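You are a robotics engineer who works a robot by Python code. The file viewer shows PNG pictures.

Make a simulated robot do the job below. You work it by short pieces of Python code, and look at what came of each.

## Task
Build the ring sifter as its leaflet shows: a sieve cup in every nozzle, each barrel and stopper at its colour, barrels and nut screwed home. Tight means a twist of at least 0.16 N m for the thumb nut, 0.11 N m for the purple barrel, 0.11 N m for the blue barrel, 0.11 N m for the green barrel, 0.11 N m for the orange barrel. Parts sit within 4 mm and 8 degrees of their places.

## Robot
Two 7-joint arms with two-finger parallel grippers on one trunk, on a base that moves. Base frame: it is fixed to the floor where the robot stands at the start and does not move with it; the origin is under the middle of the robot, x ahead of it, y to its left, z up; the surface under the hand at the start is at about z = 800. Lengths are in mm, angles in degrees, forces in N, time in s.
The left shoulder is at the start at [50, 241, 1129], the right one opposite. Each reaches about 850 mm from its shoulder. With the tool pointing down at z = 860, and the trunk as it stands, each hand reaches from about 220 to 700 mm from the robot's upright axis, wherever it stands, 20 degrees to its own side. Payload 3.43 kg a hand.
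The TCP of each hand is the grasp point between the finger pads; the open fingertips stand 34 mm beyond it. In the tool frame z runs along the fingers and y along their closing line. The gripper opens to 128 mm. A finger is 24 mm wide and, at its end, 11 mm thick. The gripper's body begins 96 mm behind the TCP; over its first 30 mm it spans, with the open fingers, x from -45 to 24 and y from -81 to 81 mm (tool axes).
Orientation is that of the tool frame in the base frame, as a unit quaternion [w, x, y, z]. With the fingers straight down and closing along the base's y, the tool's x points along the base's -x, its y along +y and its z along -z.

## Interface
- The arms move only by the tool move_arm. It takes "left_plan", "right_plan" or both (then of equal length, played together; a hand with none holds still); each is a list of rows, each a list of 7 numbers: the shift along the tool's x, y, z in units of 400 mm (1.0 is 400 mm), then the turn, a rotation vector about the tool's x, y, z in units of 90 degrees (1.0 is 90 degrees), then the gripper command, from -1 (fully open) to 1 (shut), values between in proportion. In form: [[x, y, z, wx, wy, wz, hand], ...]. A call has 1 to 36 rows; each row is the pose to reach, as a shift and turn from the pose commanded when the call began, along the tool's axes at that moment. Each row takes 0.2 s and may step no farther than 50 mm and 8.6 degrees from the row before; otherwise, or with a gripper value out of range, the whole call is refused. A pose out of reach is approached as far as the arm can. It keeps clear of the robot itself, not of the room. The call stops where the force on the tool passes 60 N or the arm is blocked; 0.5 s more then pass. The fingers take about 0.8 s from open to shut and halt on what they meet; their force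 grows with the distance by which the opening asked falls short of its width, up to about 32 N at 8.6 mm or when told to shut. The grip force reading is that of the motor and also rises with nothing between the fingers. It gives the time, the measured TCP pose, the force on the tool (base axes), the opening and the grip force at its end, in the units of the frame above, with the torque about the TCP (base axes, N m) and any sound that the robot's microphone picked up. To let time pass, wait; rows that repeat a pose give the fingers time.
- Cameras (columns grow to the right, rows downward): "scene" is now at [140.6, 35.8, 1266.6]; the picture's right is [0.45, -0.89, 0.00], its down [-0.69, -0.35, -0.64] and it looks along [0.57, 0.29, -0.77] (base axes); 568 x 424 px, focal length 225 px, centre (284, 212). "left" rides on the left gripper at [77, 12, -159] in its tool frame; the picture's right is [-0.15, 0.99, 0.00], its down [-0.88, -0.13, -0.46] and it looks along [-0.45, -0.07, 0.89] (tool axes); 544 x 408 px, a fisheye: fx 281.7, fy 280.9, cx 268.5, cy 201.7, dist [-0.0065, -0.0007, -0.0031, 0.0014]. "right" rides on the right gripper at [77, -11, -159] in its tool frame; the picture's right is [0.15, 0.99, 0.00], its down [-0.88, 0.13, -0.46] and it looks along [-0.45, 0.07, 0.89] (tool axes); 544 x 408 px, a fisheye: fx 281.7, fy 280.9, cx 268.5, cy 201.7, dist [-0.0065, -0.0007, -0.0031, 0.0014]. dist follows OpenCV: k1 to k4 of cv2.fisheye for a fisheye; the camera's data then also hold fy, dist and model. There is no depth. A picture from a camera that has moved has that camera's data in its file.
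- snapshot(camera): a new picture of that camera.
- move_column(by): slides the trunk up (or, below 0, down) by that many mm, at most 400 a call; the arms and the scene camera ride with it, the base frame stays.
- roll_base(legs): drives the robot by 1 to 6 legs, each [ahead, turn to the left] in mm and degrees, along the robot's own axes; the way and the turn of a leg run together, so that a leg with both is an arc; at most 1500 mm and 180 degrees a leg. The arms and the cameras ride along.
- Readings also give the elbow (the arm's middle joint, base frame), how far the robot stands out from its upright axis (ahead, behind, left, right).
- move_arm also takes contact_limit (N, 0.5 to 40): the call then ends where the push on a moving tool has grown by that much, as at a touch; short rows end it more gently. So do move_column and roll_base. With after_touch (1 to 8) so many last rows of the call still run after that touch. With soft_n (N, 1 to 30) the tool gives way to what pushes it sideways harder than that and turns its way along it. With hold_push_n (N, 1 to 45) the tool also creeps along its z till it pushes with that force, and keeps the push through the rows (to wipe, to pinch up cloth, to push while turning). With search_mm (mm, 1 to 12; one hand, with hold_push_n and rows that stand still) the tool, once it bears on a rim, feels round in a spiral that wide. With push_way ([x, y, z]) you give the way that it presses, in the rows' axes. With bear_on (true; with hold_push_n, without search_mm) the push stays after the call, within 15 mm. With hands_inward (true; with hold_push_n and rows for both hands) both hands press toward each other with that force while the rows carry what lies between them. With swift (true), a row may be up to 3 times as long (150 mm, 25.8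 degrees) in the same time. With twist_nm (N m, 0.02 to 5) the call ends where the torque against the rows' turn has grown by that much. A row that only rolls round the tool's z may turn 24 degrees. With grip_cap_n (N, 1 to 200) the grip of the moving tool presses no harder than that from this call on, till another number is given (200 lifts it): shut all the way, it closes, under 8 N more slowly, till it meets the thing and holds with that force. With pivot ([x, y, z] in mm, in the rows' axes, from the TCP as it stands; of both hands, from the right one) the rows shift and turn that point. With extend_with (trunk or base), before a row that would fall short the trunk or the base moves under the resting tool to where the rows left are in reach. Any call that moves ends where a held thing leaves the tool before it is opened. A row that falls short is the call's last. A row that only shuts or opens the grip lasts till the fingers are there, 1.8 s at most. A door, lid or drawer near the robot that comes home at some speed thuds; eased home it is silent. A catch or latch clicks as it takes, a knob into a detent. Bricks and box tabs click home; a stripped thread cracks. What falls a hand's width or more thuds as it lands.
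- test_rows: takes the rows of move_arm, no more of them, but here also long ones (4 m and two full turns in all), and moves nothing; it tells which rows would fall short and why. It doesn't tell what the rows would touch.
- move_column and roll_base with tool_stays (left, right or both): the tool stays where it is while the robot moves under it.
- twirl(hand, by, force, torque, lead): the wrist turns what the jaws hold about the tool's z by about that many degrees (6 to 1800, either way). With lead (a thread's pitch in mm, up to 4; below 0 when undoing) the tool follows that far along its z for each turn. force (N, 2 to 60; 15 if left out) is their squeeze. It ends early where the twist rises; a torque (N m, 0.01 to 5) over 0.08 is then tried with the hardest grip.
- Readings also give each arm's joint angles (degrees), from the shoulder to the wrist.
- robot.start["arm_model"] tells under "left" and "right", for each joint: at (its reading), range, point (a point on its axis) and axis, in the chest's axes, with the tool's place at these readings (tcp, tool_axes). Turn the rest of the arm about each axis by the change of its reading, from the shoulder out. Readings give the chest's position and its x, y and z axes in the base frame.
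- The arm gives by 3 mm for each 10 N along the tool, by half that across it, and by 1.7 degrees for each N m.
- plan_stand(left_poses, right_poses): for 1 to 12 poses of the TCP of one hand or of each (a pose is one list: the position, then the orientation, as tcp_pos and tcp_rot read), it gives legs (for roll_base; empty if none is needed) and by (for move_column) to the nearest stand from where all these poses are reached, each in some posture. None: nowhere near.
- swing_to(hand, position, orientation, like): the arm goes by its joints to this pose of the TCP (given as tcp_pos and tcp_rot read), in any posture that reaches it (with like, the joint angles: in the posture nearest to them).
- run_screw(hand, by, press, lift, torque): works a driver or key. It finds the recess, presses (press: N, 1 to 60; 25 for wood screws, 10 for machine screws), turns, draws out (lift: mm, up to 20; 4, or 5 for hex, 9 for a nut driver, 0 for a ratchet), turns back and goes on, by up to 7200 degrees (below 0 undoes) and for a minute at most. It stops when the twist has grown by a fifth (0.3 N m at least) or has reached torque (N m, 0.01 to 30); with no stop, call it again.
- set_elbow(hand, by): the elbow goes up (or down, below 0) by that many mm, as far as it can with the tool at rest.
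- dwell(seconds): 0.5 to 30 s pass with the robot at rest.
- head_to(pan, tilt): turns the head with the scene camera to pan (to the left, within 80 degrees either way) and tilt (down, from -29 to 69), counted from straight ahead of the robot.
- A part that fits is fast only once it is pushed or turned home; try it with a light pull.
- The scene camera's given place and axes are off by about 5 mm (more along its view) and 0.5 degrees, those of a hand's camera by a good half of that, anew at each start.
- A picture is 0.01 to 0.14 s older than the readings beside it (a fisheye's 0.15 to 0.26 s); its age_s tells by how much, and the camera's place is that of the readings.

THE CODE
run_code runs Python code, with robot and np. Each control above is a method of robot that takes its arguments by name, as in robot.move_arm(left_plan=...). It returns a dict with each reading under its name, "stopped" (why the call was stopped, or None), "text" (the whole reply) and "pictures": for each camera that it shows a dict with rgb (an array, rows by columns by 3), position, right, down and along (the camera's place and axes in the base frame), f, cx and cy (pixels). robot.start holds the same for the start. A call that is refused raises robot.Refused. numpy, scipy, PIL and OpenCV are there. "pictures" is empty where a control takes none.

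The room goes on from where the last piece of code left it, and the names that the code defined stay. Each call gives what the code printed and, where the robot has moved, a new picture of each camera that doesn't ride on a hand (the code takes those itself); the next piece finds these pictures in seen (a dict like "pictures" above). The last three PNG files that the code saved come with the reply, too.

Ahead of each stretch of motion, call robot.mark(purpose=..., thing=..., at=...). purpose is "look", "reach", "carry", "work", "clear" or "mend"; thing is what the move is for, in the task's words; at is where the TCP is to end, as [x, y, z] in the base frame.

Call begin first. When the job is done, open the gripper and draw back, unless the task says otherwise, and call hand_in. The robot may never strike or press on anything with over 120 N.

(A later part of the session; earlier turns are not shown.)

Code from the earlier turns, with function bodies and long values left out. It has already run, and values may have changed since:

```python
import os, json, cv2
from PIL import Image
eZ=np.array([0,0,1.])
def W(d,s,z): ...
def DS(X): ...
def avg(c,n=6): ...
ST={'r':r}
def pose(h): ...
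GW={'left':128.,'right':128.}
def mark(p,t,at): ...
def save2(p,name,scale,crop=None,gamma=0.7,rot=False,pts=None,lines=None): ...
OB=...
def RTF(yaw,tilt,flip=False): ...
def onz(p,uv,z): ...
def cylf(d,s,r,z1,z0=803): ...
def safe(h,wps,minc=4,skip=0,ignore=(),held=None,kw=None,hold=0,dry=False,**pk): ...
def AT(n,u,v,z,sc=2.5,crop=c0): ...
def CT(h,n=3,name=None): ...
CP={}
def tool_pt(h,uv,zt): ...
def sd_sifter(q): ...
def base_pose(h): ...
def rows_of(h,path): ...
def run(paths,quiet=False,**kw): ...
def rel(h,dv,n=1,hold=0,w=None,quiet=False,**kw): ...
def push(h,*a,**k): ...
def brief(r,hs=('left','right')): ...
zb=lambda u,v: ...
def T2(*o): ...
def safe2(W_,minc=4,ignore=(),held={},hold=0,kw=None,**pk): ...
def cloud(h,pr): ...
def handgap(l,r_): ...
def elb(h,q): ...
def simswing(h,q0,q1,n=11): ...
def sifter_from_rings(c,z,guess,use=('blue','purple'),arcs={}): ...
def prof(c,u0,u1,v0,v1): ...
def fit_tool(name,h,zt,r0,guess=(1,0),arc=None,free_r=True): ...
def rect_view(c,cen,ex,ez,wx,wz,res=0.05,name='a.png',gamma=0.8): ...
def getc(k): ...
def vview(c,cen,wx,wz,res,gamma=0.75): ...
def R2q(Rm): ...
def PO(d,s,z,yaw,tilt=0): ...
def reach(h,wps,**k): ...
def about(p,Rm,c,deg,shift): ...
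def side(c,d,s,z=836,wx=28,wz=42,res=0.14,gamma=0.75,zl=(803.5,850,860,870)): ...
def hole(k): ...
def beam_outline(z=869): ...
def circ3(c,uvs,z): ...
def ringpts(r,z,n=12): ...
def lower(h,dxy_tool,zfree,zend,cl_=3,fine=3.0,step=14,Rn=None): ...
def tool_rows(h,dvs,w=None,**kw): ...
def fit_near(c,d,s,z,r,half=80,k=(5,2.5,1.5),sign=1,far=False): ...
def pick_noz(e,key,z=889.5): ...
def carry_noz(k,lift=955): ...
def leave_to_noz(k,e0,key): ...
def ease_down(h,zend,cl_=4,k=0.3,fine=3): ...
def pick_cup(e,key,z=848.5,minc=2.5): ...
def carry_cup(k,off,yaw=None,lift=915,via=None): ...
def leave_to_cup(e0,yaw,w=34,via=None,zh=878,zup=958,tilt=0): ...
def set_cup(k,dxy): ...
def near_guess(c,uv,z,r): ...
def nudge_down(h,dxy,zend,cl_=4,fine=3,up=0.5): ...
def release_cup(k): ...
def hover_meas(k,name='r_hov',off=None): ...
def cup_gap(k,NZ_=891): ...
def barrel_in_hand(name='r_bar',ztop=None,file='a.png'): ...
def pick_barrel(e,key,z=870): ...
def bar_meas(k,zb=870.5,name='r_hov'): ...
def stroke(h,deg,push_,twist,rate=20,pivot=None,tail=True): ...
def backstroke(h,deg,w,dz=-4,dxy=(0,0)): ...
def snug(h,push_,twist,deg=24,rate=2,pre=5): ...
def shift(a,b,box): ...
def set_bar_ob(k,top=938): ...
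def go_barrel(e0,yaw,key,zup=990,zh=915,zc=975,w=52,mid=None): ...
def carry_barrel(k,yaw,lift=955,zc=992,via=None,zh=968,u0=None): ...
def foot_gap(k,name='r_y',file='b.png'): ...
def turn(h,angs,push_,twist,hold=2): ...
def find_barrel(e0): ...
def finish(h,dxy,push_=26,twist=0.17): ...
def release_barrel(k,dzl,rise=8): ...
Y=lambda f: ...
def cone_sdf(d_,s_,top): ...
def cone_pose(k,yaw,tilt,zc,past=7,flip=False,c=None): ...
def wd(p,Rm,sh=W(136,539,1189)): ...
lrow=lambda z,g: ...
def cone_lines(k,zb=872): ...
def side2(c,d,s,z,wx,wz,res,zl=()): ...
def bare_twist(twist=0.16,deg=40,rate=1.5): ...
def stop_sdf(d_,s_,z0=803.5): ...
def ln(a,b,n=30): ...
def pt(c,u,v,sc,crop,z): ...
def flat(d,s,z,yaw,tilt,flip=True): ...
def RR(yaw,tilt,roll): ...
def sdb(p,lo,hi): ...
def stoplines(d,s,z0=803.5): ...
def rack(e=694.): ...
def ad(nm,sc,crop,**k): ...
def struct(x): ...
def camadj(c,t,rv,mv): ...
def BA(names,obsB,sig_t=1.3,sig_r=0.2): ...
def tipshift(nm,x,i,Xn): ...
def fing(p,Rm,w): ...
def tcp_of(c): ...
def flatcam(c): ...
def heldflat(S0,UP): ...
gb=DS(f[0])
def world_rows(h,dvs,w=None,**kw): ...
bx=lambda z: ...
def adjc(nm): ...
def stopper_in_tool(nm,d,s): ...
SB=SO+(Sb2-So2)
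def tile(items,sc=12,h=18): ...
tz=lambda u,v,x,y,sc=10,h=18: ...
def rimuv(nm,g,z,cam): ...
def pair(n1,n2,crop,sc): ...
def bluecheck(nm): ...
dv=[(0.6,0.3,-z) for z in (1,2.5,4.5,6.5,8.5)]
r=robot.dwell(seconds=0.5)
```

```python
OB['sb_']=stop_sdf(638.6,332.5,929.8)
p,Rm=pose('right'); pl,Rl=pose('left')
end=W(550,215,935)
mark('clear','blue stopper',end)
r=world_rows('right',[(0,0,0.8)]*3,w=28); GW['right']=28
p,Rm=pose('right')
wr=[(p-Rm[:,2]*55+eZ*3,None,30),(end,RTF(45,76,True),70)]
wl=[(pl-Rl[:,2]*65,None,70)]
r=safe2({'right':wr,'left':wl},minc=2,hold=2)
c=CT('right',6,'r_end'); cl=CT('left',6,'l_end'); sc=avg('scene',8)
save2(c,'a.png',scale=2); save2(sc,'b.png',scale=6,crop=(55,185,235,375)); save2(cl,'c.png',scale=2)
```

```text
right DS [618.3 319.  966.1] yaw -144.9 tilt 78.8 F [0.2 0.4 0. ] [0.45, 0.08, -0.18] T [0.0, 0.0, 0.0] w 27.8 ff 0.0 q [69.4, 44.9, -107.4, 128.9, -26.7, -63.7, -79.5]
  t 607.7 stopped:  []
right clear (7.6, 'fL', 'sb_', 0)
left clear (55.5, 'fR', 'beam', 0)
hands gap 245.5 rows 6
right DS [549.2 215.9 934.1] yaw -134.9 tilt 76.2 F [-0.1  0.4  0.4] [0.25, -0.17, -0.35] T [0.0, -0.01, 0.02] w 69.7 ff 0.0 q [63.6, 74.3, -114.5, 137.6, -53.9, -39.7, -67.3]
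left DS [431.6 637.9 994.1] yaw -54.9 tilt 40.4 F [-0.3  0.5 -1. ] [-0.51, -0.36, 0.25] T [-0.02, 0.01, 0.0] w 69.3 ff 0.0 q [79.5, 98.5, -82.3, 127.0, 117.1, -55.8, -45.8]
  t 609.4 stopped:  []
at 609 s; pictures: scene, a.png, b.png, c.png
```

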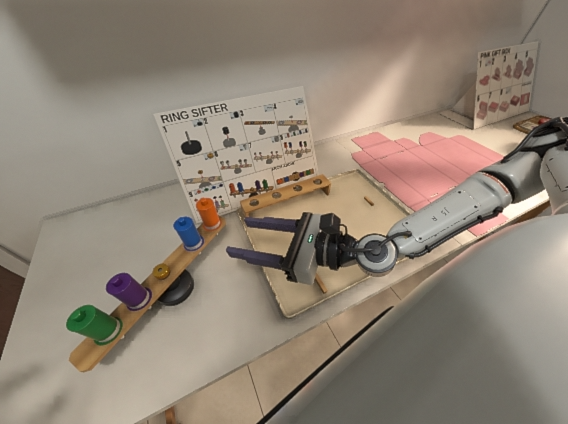

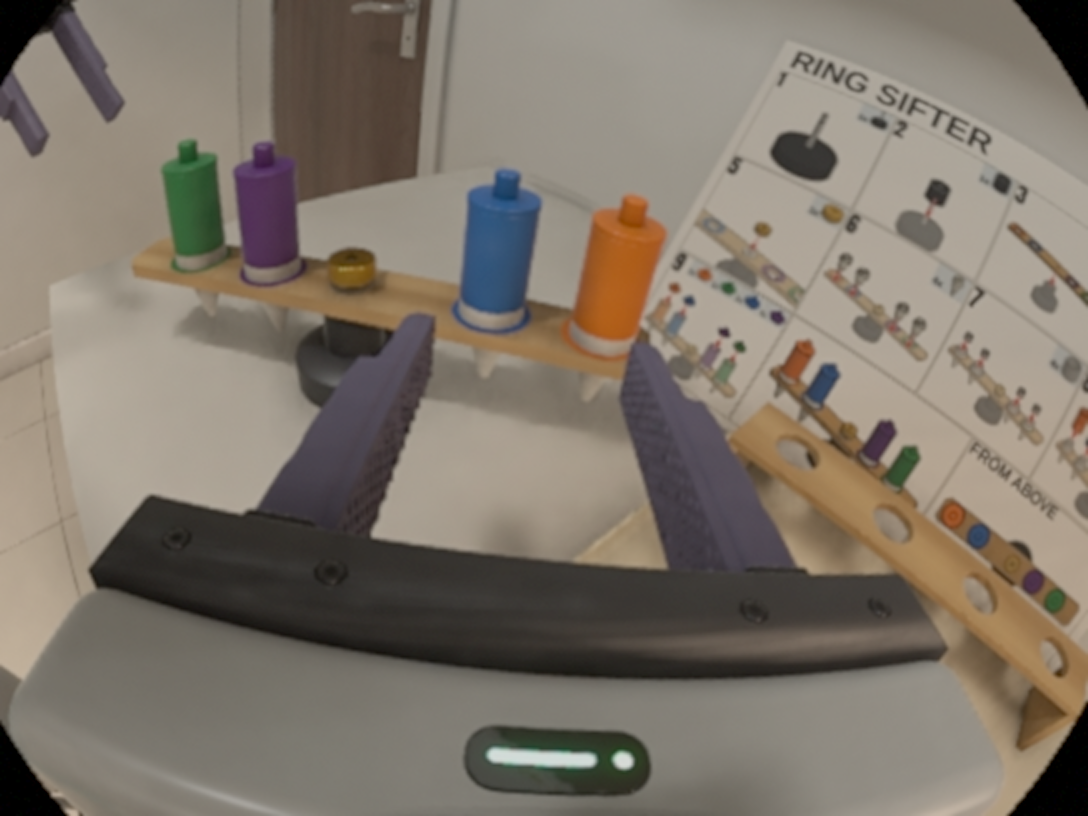

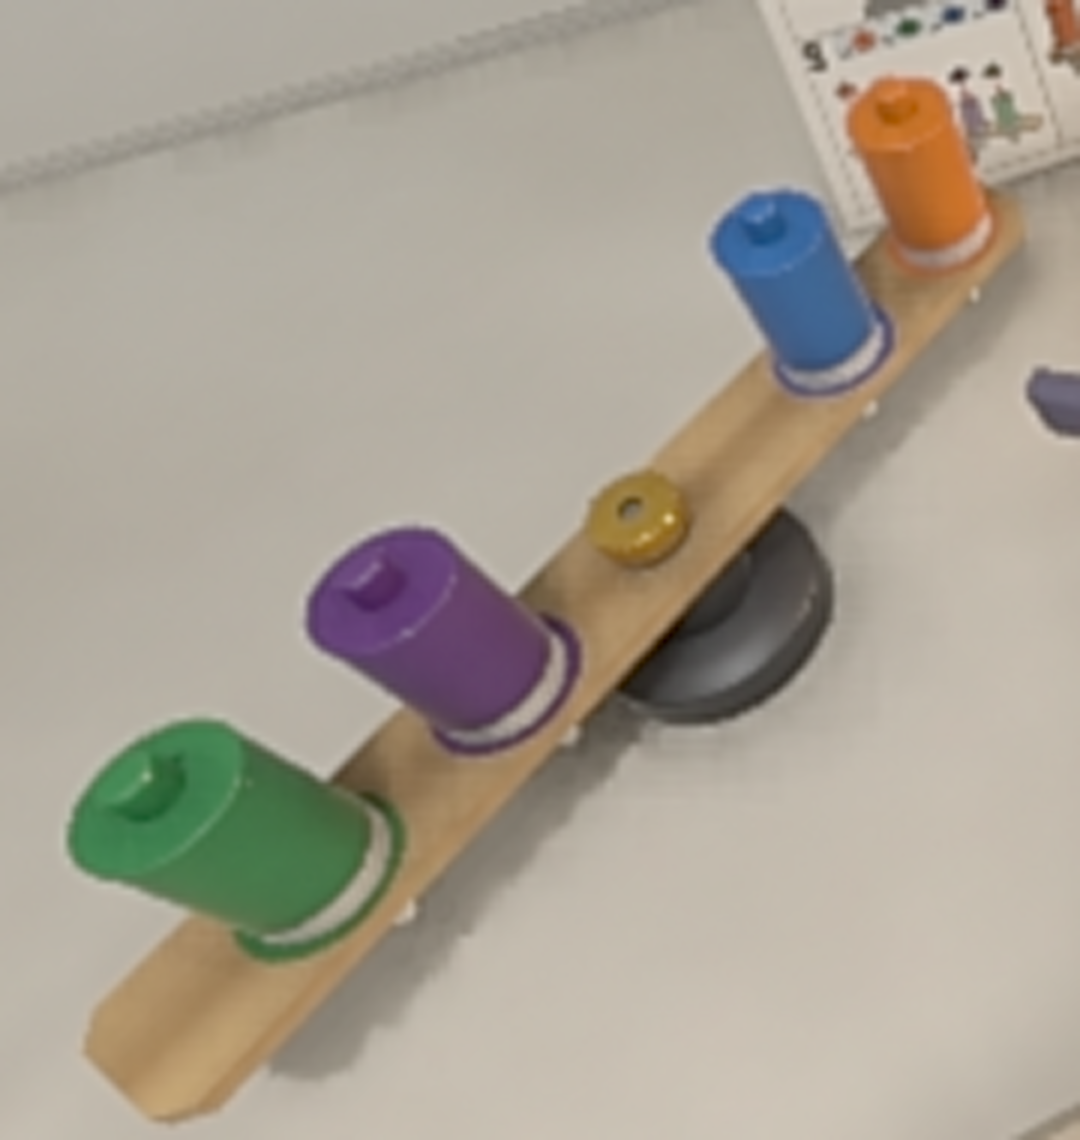

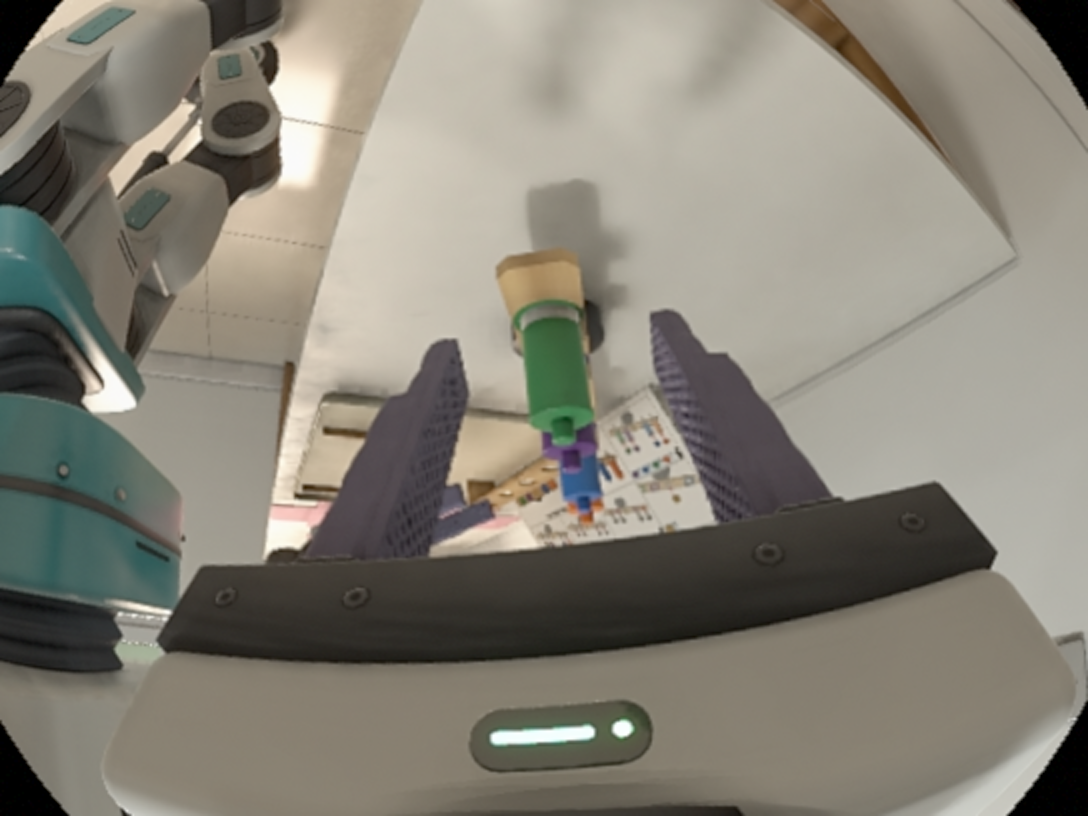

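```python
c=CT('right',12,'r_end'); cf=flatcam(c)
save2(c,'a.png',scale=7,crop=(60,60,215,210),gamma=0.65)
save2(c,'b.png',scale=8,crop=(215,75,345,210),gamma=0.65)
save2(CP['r_bs1'],'c.png',scale=6,crop=(85,55,300,140),gamma=0.7)
# tops of the four knobs and the coloured rings under them
for nm,top,ring in [('green',(94,73),(100,128)),('purple',(132,74.5),(136,133)),('blue',(254,88),(246,156)),('orange',(317.5,101),(302,168))]:
    print(nm,'knob',DS(onz(cf,np.array([top],float),953.5)[0]),'ring',DS(onz(cf,np.array([ring],float),872)[0]))
```

```text
green knob [513.9 489.4 953.5] ring [513.7 499.5 872. ]
purple knob [549.2 440.8 953.5] ring [551.3 451.1 872. ]
blue knob [634.7 328.2 953.5] ring [635.1 328.3 872. ]
orange knob [672.1 276.8 953.5] ring [673.8 276.6 872. ]
at 609 s; pictures: a.png, b.png, c.png
```

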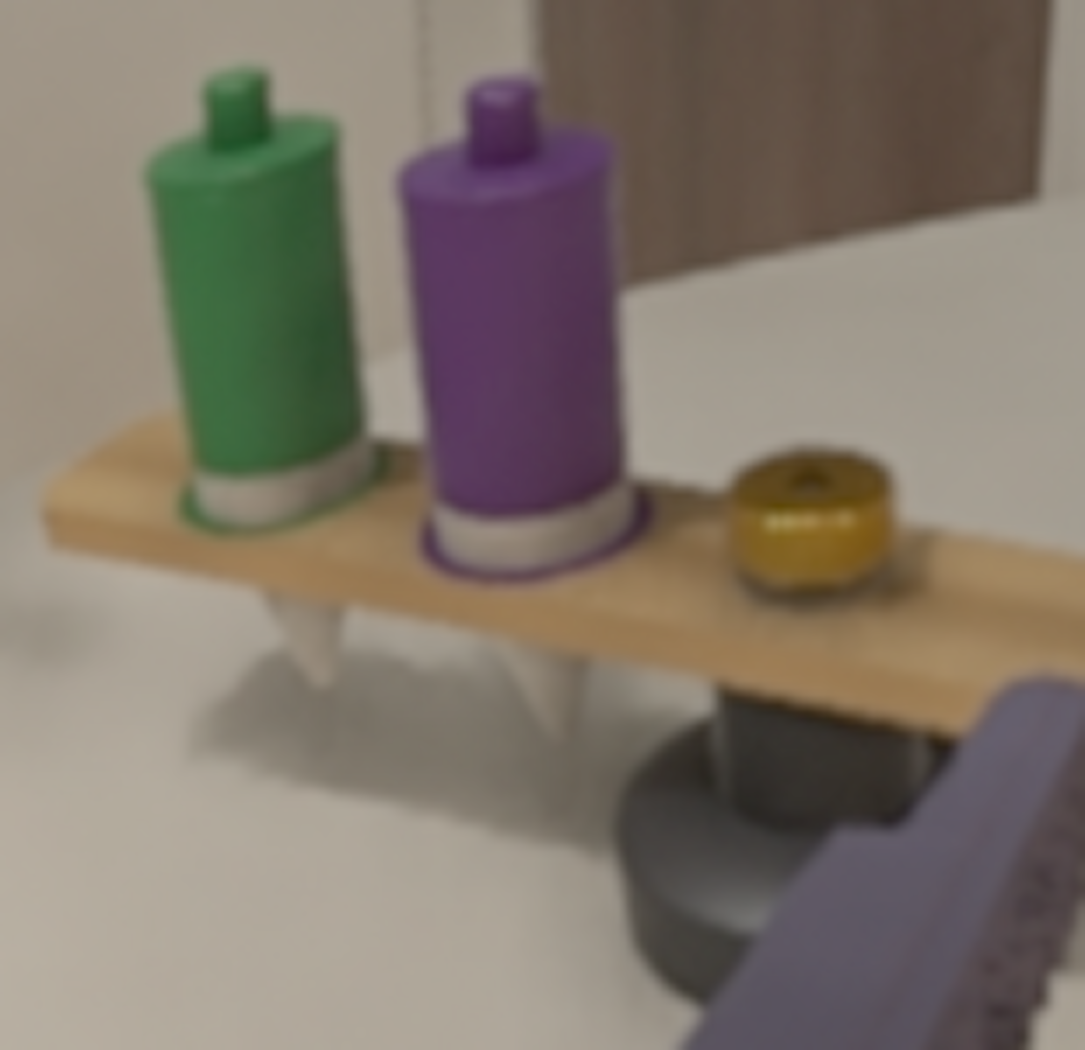

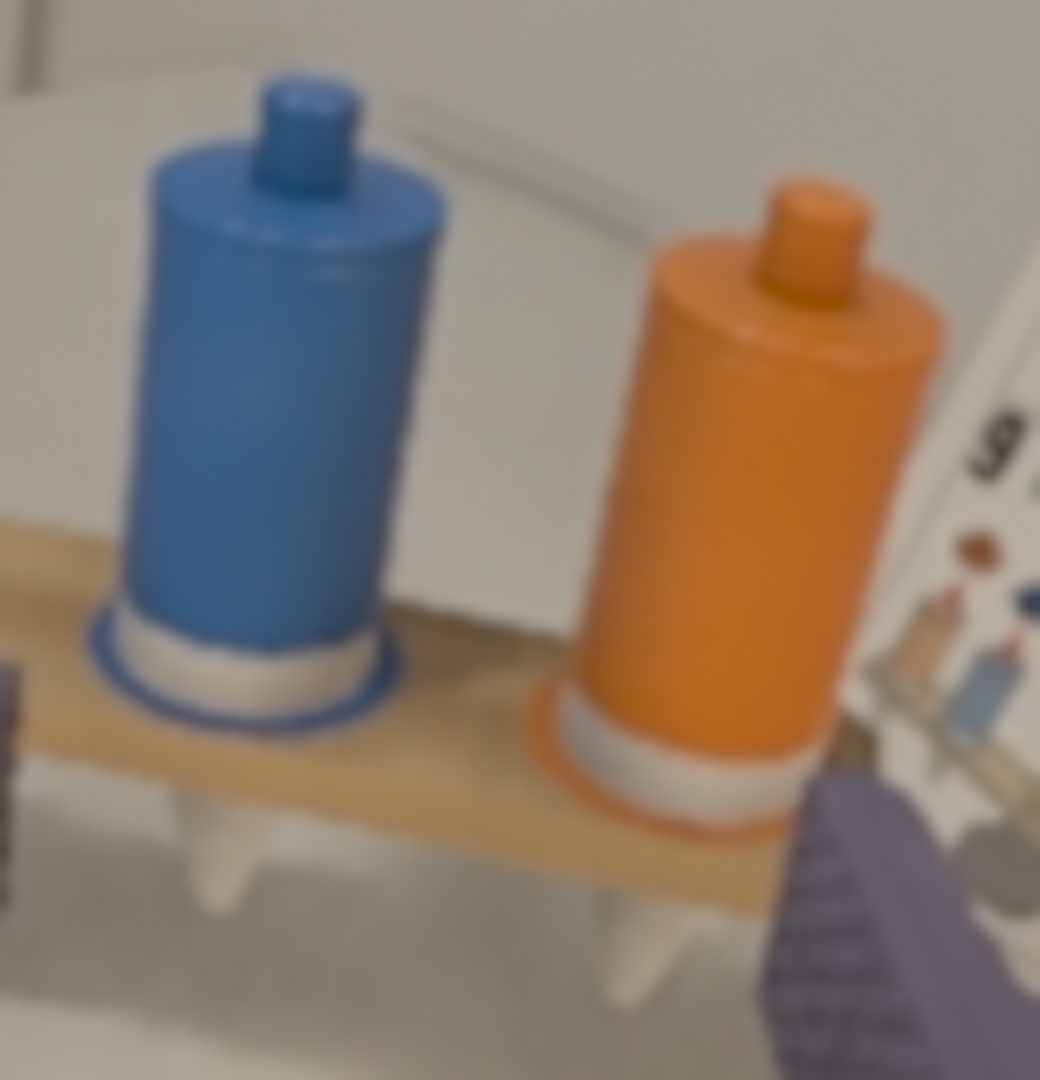

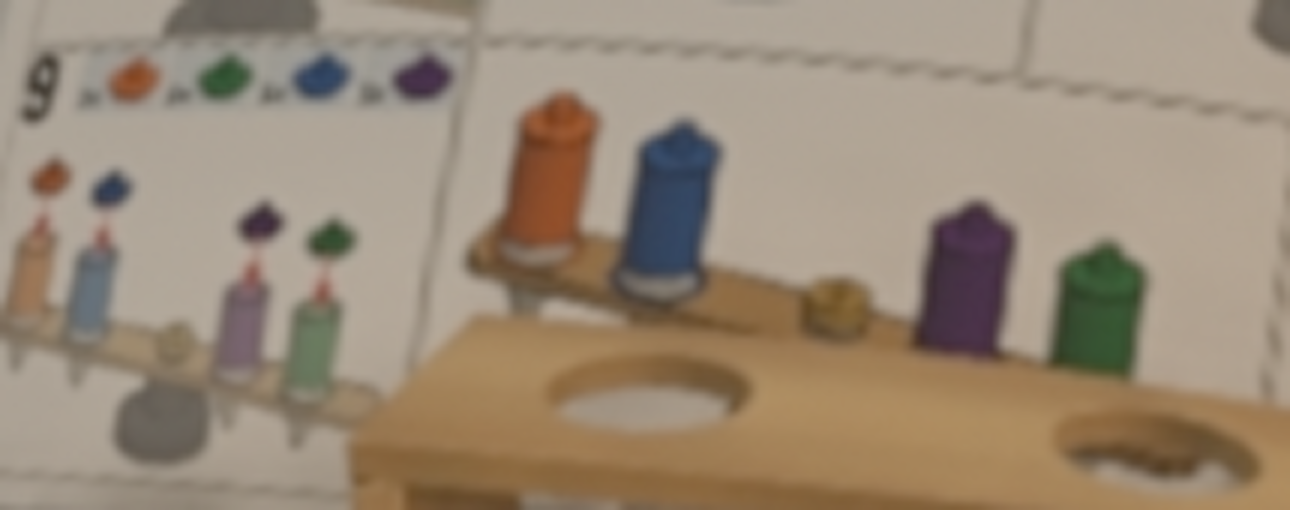

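Request:
hand_in()

```text
Handed in.
```

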